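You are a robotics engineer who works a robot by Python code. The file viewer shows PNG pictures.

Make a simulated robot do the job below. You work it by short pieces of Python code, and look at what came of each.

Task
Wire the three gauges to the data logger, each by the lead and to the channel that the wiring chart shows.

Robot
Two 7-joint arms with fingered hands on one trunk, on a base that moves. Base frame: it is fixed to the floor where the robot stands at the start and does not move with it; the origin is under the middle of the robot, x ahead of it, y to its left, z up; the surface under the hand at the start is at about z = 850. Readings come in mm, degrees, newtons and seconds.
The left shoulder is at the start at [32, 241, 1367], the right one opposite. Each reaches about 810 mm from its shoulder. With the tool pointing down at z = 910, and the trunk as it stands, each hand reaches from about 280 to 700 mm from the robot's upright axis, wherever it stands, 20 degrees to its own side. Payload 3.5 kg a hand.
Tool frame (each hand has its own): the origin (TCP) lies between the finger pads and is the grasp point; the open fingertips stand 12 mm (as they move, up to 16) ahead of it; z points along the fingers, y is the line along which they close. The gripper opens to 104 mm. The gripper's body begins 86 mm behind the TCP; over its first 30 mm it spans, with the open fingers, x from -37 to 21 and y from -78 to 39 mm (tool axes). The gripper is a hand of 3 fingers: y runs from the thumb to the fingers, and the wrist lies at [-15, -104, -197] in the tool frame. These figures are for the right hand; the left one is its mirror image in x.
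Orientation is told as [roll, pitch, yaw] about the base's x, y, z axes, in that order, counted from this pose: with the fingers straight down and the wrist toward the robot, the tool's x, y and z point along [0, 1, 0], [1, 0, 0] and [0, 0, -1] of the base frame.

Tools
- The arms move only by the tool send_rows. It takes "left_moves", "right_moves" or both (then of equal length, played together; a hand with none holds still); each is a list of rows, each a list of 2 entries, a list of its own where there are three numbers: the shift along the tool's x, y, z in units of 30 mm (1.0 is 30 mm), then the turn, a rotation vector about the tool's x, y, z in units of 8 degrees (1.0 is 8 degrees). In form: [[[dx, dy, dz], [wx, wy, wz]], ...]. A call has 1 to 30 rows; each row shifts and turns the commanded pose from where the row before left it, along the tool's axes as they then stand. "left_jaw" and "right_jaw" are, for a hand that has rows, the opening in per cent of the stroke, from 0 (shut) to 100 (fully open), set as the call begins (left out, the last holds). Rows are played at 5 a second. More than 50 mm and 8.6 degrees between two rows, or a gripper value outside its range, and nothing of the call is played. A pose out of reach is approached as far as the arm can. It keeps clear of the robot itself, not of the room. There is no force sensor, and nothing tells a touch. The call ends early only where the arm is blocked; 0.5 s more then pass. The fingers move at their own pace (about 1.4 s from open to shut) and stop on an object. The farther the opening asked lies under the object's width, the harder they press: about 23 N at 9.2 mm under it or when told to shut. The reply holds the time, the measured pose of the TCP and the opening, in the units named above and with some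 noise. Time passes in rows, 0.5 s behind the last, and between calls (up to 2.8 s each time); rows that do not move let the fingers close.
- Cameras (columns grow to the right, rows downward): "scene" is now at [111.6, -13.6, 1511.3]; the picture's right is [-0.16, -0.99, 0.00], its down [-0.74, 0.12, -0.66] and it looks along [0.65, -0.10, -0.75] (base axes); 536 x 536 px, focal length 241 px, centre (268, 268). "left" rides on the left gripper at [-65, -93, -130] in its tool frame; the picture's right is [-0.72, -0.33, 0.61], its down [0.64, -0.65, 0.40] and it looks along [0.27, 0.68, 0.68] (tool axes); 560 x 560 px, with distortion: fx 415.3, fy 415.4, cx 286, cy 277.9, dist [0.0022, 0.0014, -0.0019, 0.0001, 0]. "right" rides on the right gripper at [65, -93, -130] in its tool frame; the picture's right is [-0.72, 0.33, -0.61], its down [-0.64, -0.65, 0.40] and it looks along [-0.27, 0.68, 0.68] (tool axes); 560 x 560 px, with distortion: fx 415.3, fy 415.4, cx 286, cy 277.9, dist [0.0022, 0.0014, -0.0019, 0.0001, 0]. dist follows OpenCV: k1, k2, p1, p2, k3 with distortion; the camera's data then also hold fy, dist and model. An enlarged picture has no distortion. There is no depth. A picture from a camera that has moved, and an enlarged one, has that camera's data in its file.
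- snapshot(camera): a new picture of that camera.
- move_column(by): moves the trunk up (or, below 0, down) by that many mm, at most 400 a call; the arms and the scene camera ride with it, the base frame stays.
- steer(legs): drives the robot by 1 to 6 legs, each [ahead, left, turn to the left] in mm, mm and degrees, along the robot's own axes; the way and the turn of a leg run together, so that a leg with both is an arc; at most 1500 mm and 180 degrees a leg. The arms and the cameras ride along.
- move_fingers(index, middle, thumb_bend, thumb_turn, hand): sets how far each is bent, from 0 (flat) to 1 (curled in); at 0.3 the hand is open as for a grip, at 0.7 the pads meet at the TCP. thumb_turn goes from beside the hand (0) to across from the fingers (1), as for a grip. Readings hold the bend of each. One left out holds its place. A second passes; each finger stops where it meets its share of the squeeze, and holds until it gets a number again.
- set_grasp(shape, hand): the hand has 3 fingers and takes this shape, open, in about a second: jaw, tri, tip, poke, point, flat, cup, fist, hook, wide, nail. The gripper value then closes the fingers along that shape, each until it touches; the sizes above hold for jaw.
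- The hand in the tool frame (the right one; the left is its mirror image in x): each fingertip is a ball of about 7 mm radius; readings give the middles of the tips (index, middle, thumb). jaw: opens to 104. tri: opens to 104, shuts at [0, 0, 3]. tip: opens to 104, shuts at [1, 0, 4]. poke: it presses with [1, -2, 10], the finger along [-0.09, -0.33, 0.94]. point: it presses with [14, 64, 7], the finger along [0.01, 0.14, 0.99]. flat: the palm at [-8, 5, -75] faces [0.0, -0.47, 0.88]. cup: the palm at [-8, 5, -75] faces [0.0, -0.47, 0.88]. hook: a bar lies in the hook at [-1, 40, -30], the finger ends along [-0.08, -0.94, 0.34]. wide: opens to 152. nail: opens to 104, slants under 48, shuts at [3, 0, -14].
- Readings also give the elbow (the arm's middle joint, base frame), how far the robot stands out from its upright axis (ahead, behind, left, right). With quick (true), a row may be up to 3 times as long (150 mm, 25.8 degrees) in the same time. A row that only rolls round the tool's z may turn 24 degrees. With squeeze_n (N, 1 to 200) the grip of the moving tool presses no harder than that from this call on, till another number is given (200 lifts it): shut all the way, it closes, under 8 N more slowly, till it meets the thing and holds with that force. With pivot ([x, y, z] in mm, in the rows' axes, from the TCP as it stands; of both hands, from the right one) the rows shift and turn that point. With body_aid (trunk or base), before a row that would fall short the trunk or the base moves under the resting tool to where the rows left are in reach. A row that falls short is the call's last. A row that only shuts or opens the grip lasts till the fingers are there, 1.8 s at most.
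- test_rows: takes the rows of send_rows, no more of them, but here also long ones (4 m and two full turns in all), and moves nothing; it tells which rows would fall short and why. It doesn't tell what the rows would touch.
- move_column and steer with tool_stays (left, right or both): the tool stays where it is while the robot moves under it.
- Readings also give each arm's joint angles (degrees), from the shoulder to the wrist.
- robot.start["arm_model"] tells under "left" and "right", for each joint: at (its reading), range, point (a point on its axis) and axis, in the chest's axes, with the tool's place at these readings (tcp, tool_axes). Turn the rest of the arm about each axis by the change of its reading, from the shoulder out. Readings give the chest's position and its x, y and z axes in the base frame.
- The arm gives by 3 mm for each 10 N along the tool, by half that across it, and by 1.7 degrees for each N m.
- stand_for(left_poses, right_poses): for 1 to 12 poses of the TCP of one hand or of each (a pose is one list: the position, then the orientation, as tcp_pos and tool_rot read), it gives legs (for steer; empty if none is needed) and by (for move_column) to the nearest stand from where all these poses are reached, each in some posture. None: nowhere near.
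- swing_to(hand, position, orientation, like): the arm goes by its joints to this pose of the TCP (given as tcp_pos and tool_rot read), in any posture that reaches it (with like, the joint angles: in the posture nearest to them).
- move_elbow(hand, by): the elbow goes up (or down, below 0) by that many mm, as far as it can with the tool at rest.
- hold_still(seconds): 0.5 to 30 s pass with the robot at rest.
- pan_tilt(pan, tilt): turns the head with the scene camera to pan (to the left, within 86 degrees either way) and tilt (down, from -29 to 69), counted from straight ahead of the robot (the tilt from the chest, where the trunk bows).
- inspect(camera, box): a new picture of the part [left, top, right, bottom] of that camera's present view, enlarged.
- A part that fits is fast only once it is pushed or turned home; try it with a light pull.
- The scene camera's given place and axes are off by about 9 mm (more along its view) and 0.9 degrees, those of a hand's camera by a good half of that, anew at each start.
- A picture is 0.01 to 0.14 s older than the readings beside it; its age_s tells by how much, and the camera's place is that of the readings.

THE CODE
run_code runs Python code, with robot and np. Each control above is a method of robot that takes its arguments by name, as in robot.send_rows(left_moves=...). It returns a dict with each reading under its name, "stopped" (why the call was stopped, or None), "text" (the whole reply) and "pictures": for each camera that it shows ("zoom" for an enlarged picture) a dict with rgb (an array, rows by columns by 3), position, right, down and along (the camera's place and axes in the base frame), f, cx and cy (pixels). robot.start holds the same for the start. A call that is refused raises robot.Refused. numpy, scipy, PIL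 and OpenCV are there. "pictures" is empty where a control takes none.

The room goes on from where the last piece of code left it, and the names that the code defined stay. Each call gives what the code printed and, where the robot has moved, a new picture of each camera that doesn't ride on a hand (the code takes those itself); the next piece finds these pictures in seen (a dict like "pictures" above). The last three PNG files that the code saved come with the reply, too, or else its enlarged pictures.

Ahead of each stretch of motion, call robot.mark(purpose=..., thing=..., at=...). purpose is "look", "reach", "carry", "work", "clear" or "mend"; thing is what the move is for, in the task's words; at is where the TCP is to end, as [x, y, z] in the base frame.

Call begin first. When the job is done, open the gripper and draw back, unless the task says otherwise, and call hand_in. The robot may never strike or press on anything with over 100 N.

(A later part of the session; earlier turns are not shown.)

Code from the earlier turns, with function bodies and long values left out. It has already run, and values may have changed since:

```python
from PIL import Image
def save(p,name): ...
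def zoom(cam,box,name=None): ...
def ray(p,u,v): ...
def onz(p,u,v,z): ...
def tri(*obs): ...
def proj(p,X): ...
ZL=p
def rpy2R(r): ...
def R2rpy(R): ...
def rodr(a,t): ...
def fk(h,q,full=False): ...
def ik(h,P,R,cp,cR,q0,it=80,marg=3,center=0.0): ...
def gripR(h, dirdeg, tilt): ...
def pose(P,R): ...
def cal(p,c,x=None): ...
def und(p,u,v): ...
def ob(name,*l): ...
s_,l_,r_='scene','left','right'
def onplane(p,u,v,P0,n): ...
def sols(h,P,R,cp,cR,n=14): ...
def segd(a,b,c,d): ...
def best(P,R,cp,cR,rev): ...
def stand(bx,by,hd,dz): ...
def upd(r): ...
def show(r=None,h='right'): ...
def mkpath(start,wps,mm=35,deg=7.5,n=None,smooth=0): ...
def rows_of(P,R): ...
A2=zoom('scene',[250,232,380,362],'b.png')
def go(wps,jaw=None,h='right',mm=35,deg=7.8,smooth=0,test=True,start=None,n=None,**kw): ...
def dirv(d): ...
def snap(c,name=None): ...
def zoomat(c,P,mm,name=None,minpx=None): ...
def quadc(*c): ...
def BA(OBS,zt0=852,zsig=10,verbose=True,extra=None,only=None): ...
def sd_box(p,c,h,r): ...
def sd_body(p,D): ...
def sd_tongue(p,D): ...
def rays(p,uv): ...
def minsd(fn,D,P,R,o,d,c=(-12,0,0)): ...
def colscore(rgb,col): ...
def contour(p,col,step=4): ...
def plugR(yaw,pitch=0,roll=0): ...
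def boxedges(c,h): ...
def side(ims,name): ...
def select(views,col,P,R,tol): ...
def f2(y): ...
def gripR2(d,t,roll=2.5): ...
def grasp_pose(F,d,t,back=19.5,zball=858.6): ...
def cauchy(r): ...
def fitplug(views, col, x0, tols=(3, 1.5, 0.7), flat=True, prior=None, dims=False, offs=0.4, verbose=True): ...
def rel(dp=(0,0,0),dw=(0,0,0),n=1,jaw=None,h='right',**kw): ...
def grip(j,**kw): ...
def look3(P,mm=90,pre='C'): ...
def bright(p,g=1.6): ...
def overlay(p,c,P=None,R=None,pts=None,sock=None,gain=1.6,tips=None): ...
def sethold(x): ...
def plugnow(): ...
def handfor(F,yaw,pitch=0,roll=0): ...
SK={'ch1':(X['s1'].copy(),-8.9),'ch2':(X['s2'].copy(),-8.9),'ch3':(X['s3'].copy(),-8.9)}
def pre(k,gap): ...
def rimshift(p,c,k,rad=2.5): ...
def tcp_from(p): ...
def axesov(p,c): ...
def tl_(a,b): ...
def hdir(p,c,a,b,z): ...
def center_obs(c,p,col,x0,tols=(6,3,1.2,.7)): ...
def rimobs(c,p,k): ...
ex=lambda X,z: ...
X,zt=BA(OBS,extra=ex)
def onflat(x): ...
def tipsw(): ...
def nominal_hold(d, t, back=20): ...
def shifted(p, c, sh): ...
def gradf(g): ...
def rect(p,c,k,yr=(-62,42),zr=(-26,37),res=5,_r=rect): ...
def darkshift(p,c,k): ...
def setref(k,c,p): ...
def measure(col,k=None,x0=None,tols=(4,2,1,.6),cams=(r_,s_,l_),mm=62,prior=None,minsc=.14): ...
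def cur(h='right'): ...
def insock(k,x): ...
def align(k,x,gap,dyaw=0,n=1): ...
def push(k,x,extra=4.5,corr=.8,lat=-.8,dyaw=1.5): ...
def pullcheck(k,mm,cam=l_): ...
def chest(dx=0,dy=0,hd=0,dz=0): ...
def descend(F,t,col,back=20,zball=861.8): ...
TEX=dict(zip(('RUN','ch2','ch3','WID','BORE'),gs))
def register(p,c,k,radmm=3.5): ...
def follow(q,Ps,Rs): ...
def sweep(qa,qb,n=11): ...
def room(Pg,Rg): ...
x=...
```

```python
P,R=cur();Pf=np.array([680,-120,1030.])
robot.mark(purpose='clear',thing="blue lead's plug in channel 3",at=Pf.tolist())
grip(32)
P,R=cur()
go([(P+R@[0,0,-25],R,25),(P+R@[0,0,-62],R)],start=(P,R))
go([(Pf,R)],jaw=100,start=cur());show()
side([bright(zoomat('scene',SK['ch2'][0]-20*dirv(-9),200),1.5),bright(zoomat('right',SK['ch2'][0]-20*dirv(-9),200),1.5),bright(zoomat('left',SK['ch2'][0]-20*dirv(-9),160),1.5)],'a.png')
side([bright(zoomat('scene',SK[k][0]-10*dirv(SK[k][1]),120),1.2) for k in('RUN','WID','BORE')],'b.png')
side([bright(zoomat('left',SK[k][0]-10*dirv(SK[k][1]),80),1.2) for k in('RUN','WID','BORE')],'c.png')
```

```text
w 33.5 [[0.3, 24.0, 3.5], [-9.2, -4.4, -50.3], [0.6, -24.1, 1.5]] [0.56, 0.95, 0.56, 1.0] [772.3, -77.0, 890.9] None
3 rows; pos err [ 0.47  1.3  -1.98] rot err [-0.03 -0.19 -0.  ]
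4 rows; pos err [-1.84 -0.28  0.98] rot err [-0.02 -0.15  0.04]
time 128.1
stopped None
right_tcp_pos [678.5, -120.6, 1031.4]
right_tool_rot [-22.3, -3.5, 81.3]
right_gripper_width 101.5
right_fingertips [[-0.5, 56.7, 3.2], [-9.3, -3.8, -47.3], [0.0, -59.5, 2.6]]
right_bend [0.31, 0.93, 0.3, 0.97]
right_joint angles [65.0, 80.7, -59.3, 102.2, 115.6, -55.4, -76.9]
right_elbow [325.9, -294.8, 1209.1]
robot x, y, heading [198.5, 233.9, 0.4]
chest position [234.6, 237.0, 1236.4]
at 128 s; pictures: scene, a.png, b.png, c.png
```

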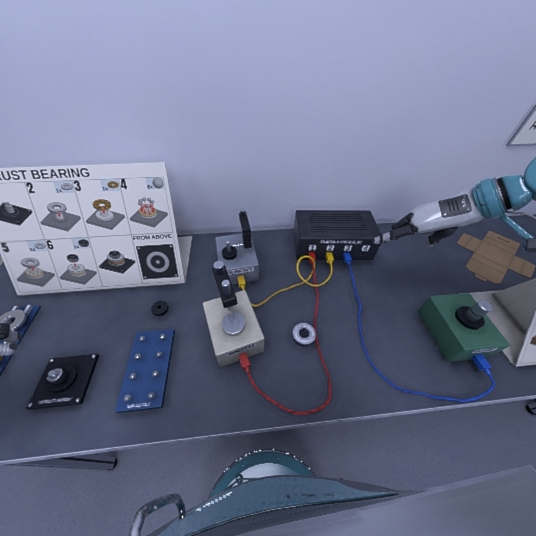

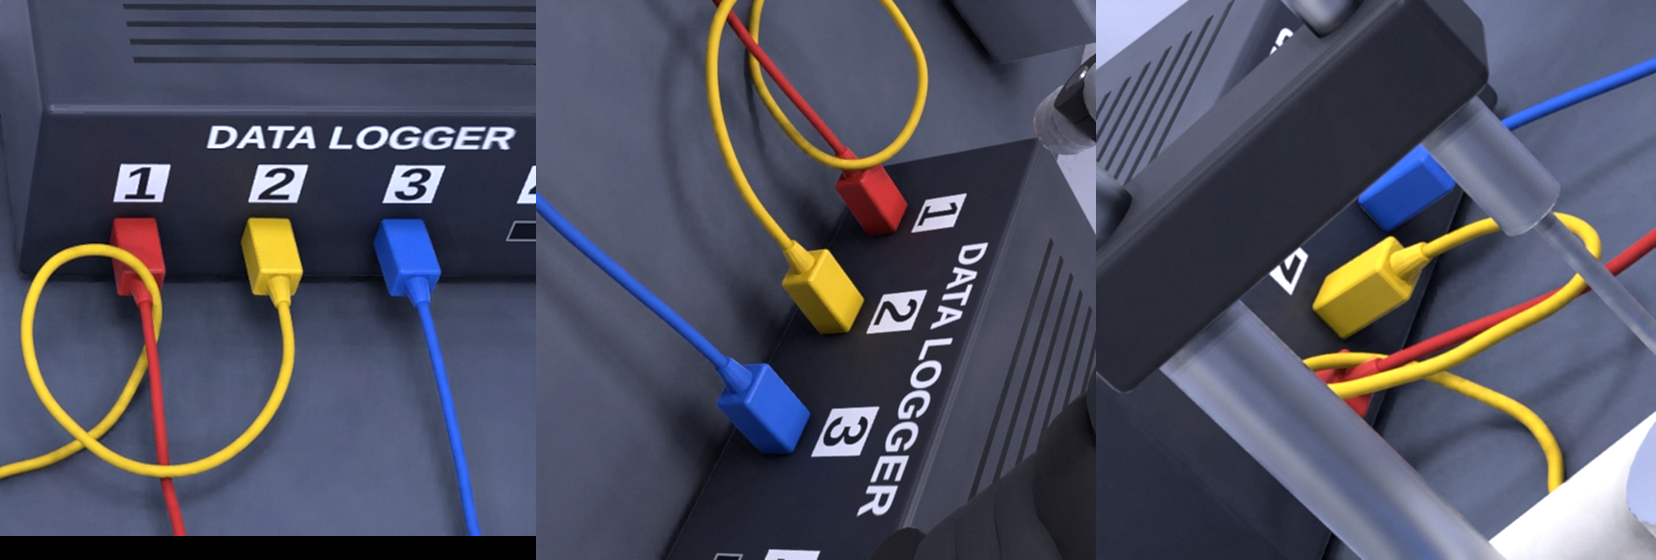

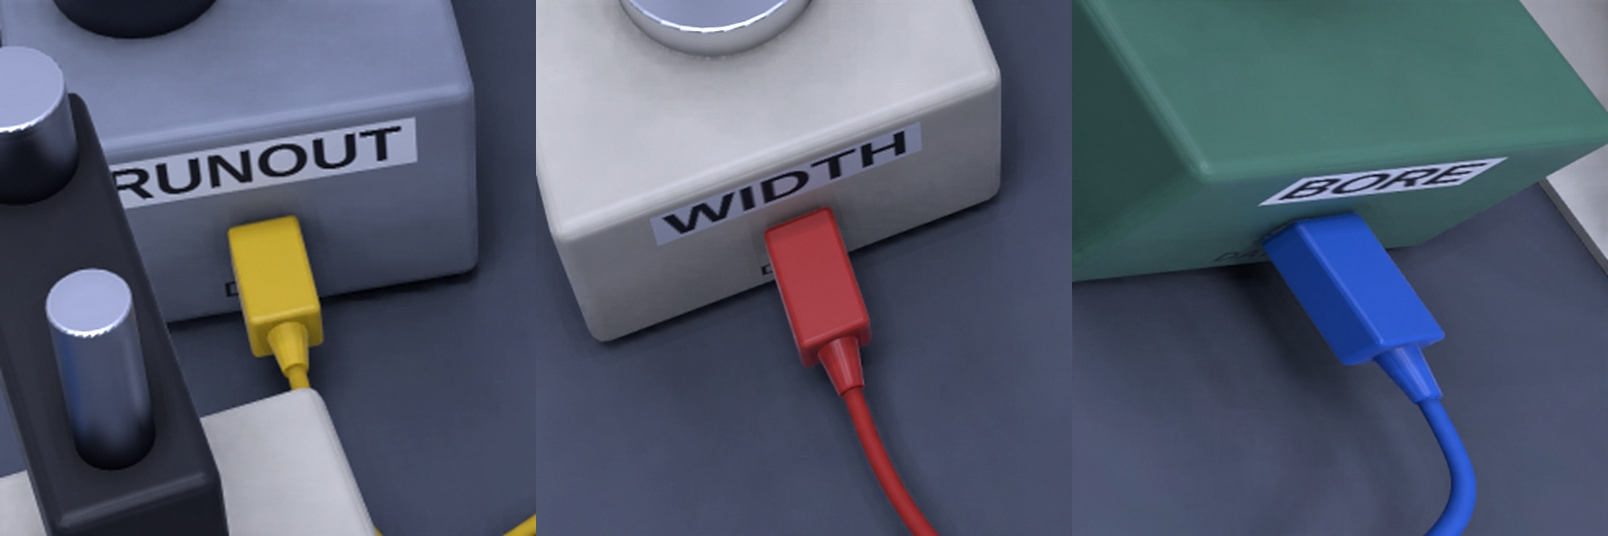

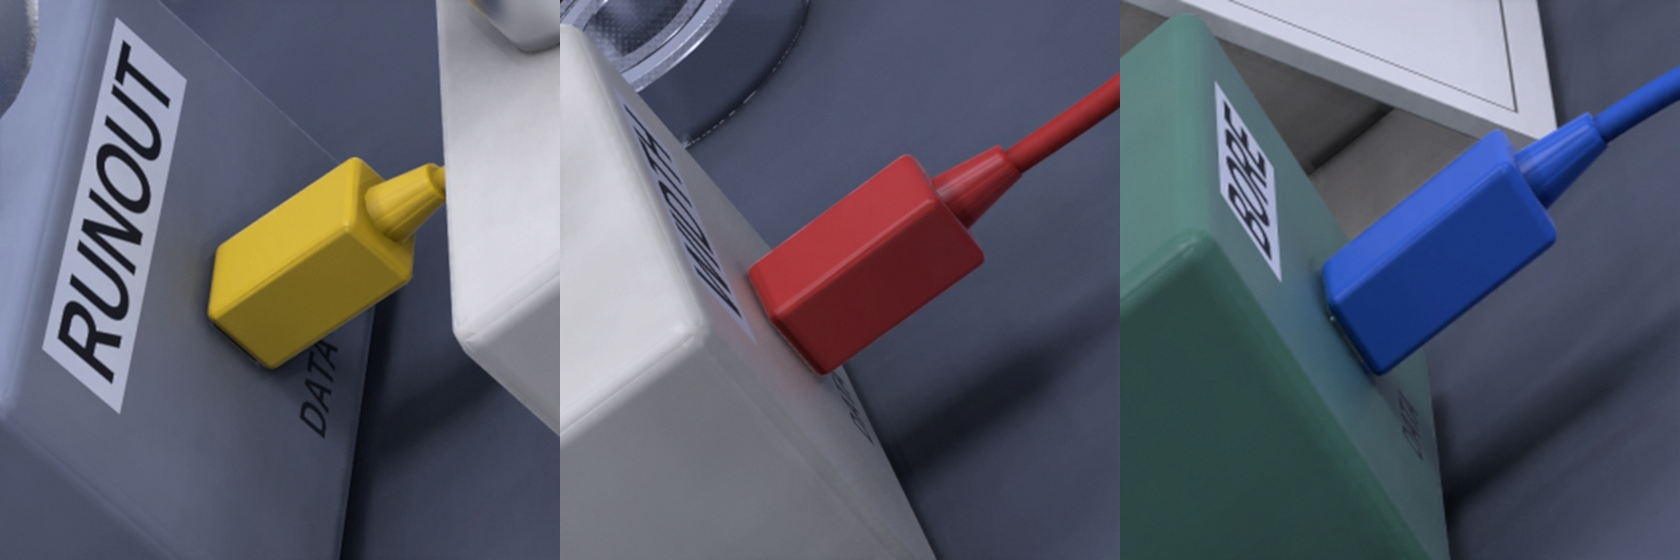

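```python
TEX['ch1']=setref('ch1',s_,ZL)
for k,col,cams in[('ch1','red',(r_,s_)),('ch2','yellow',(r_,s_)),('ch3','blue',(r_,s_)),('RUN','yellow',(s_,l_)),('WID','red',(s_,l_)),('BORE','blue',(s_,l_))]:
    print(k);measure(col,k,x0=np.r_[SK[k][0],SK[k][1],0,0],cams=cams,tols=(2,1,.6),prior=lambda x:x[4:6]/2,minsc=.12)
p=zoomat('scene',X['ring'],90);side([overlay(p,s_,tips=[X['ring']]),bright(Image.fromarray(A2['rgb']).crop((300,355,460,515)).resize((536,536)) and {'rgb':np.array(Image.fromarray(A2['rgb']).crop((300,355,460,515)).resize((536,536)))})],'c.png')
```

```text
ch1 mouth [12.   7.4] [ 0.25 -0.44] [ 0.22 -0.5 ]
ch1
right reg 0.49 [-0.72 -0.52]
scene reg 0.46 [-0.08  0.43]
fit [808.43  21.89 885.08  -9.05  -0.58  -0.34   0.03  -0.02   0.04   0.02] cost 4.2 pts [168, 105]
tip in socket frame [12.04 -0.3   0.48] face [ 0.24 -0.27  0.36] dyaw,pitch,roll -0.15 [-0.58 -0.34]
ch2
right reg 0.52 [-0.46 -0.63]
scene reg 0.48 [-0.1   0.47]
fit [800.74 -27.58 885.05  -9.44  -0.46   1.45   0.1   -0.02   0.09   0.08] cost 7.0 pts [176, 113]
tip in socket frame [11.99 -0.47  0.48] face [ 0.19 -0.36  0.38] dyaw,pitch,roll -0.54 [-0.46  1.45]
ch3
right reg 0.6 [-0.47 -0.66]
scene reg 0.55 [-0.17  0.56]
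fit [792.98 -77.16 885.19  -8.46  -0.64   0.66   0.1    0.     0.07   0.1 ] cost 8.9 pts [170, 104]
tip in socket frame [11.89 -0.55  0.63] face [ 0.09 -0.64  0.5 ] dyaw,pitch,roll 0.44 [-0.64  0.66]
RUN
scene reg 0.72 [-0.45  0.44]
left reg 0.84 [0.88 1.23]
fit [752.54 228.99 884.93   4.95   0.56  -1.11   0.02  -0.03   0.03   0.02] cost 4.2 pts [127, 146]
tip in socket frame [11.51 -0.73  0.24] face [-0.28 -1.07  0.36] dyaw,pitch,roll 1.65 [ 0.56 -1.11]
WID
scene reg 0.69 [0.26 0.55]
left reg 0.66 [0.4  0.73]
fit [548.2  244.19 884.41  12.13   0.19  -2.28   0.09   0.07  -0.08   0.09] cost 13.1 pts [160, 160]
tip in socket frame [12.03 -0.39 -0.21] face [ 0.23 -0.48 -0.17] dyaw,pitch,roll 0.43 [ 0.19 -2.28]
BORE
scene reg 0.66 [-1.23  0.05]
left reg 0.72 [-0.21  0.4 ]
fit [ 469.07 -237.52  885.08   -1.55   -0.24    0.01    0.03    0.03   -0.03    0.05] cost 6.1 pts [194, 172]
tip in socket frame [11.58  0.86  0.53] face [-0.21  0.42  0.48] dyaw,pitch,roll 2.15 [-0.24  0.01]
at 128 s; pictures: a.png, b.png, c.png
```

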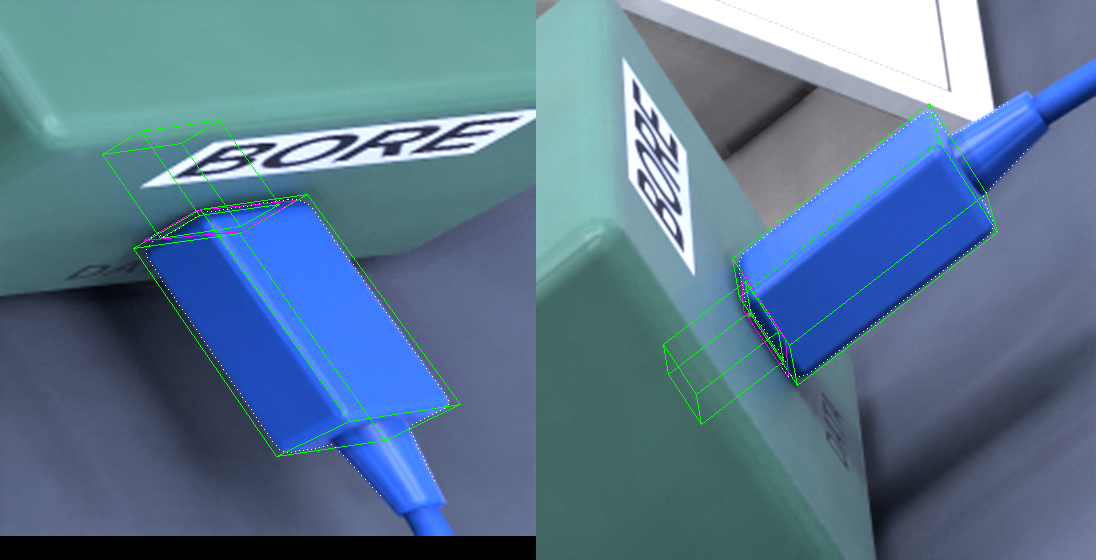

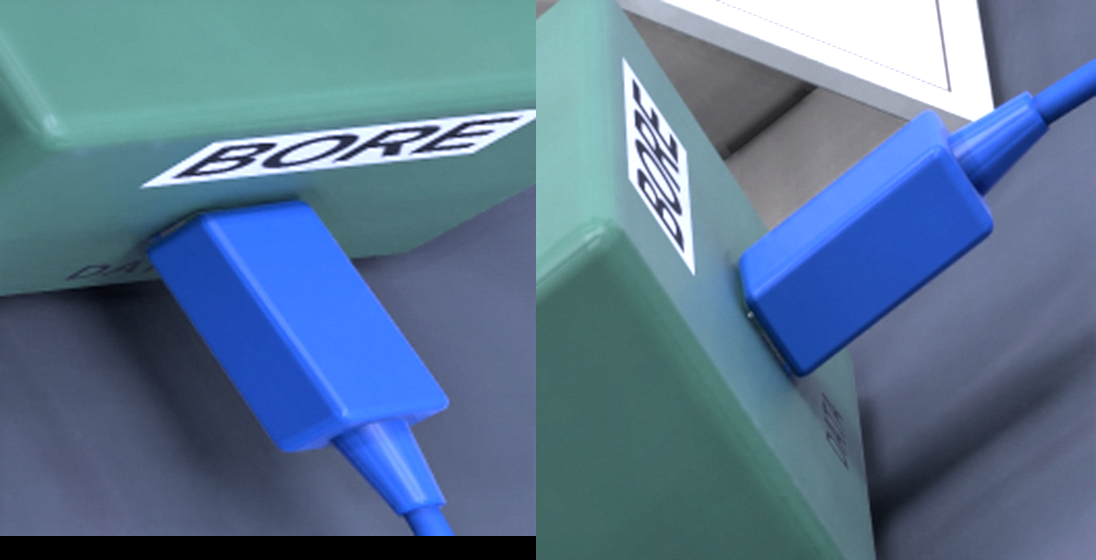

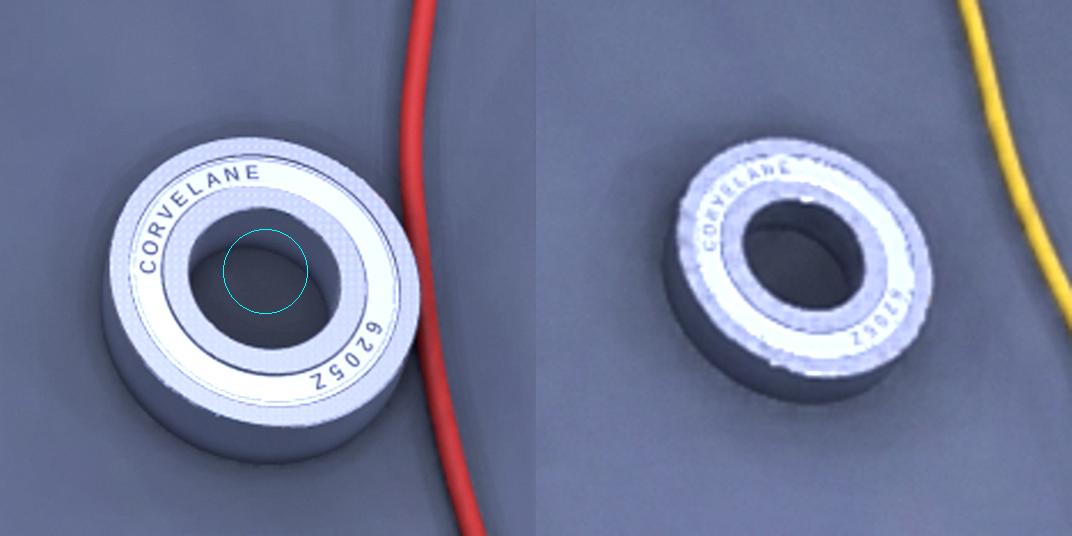

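Request:
hand_in()

```text
Handed in.
```

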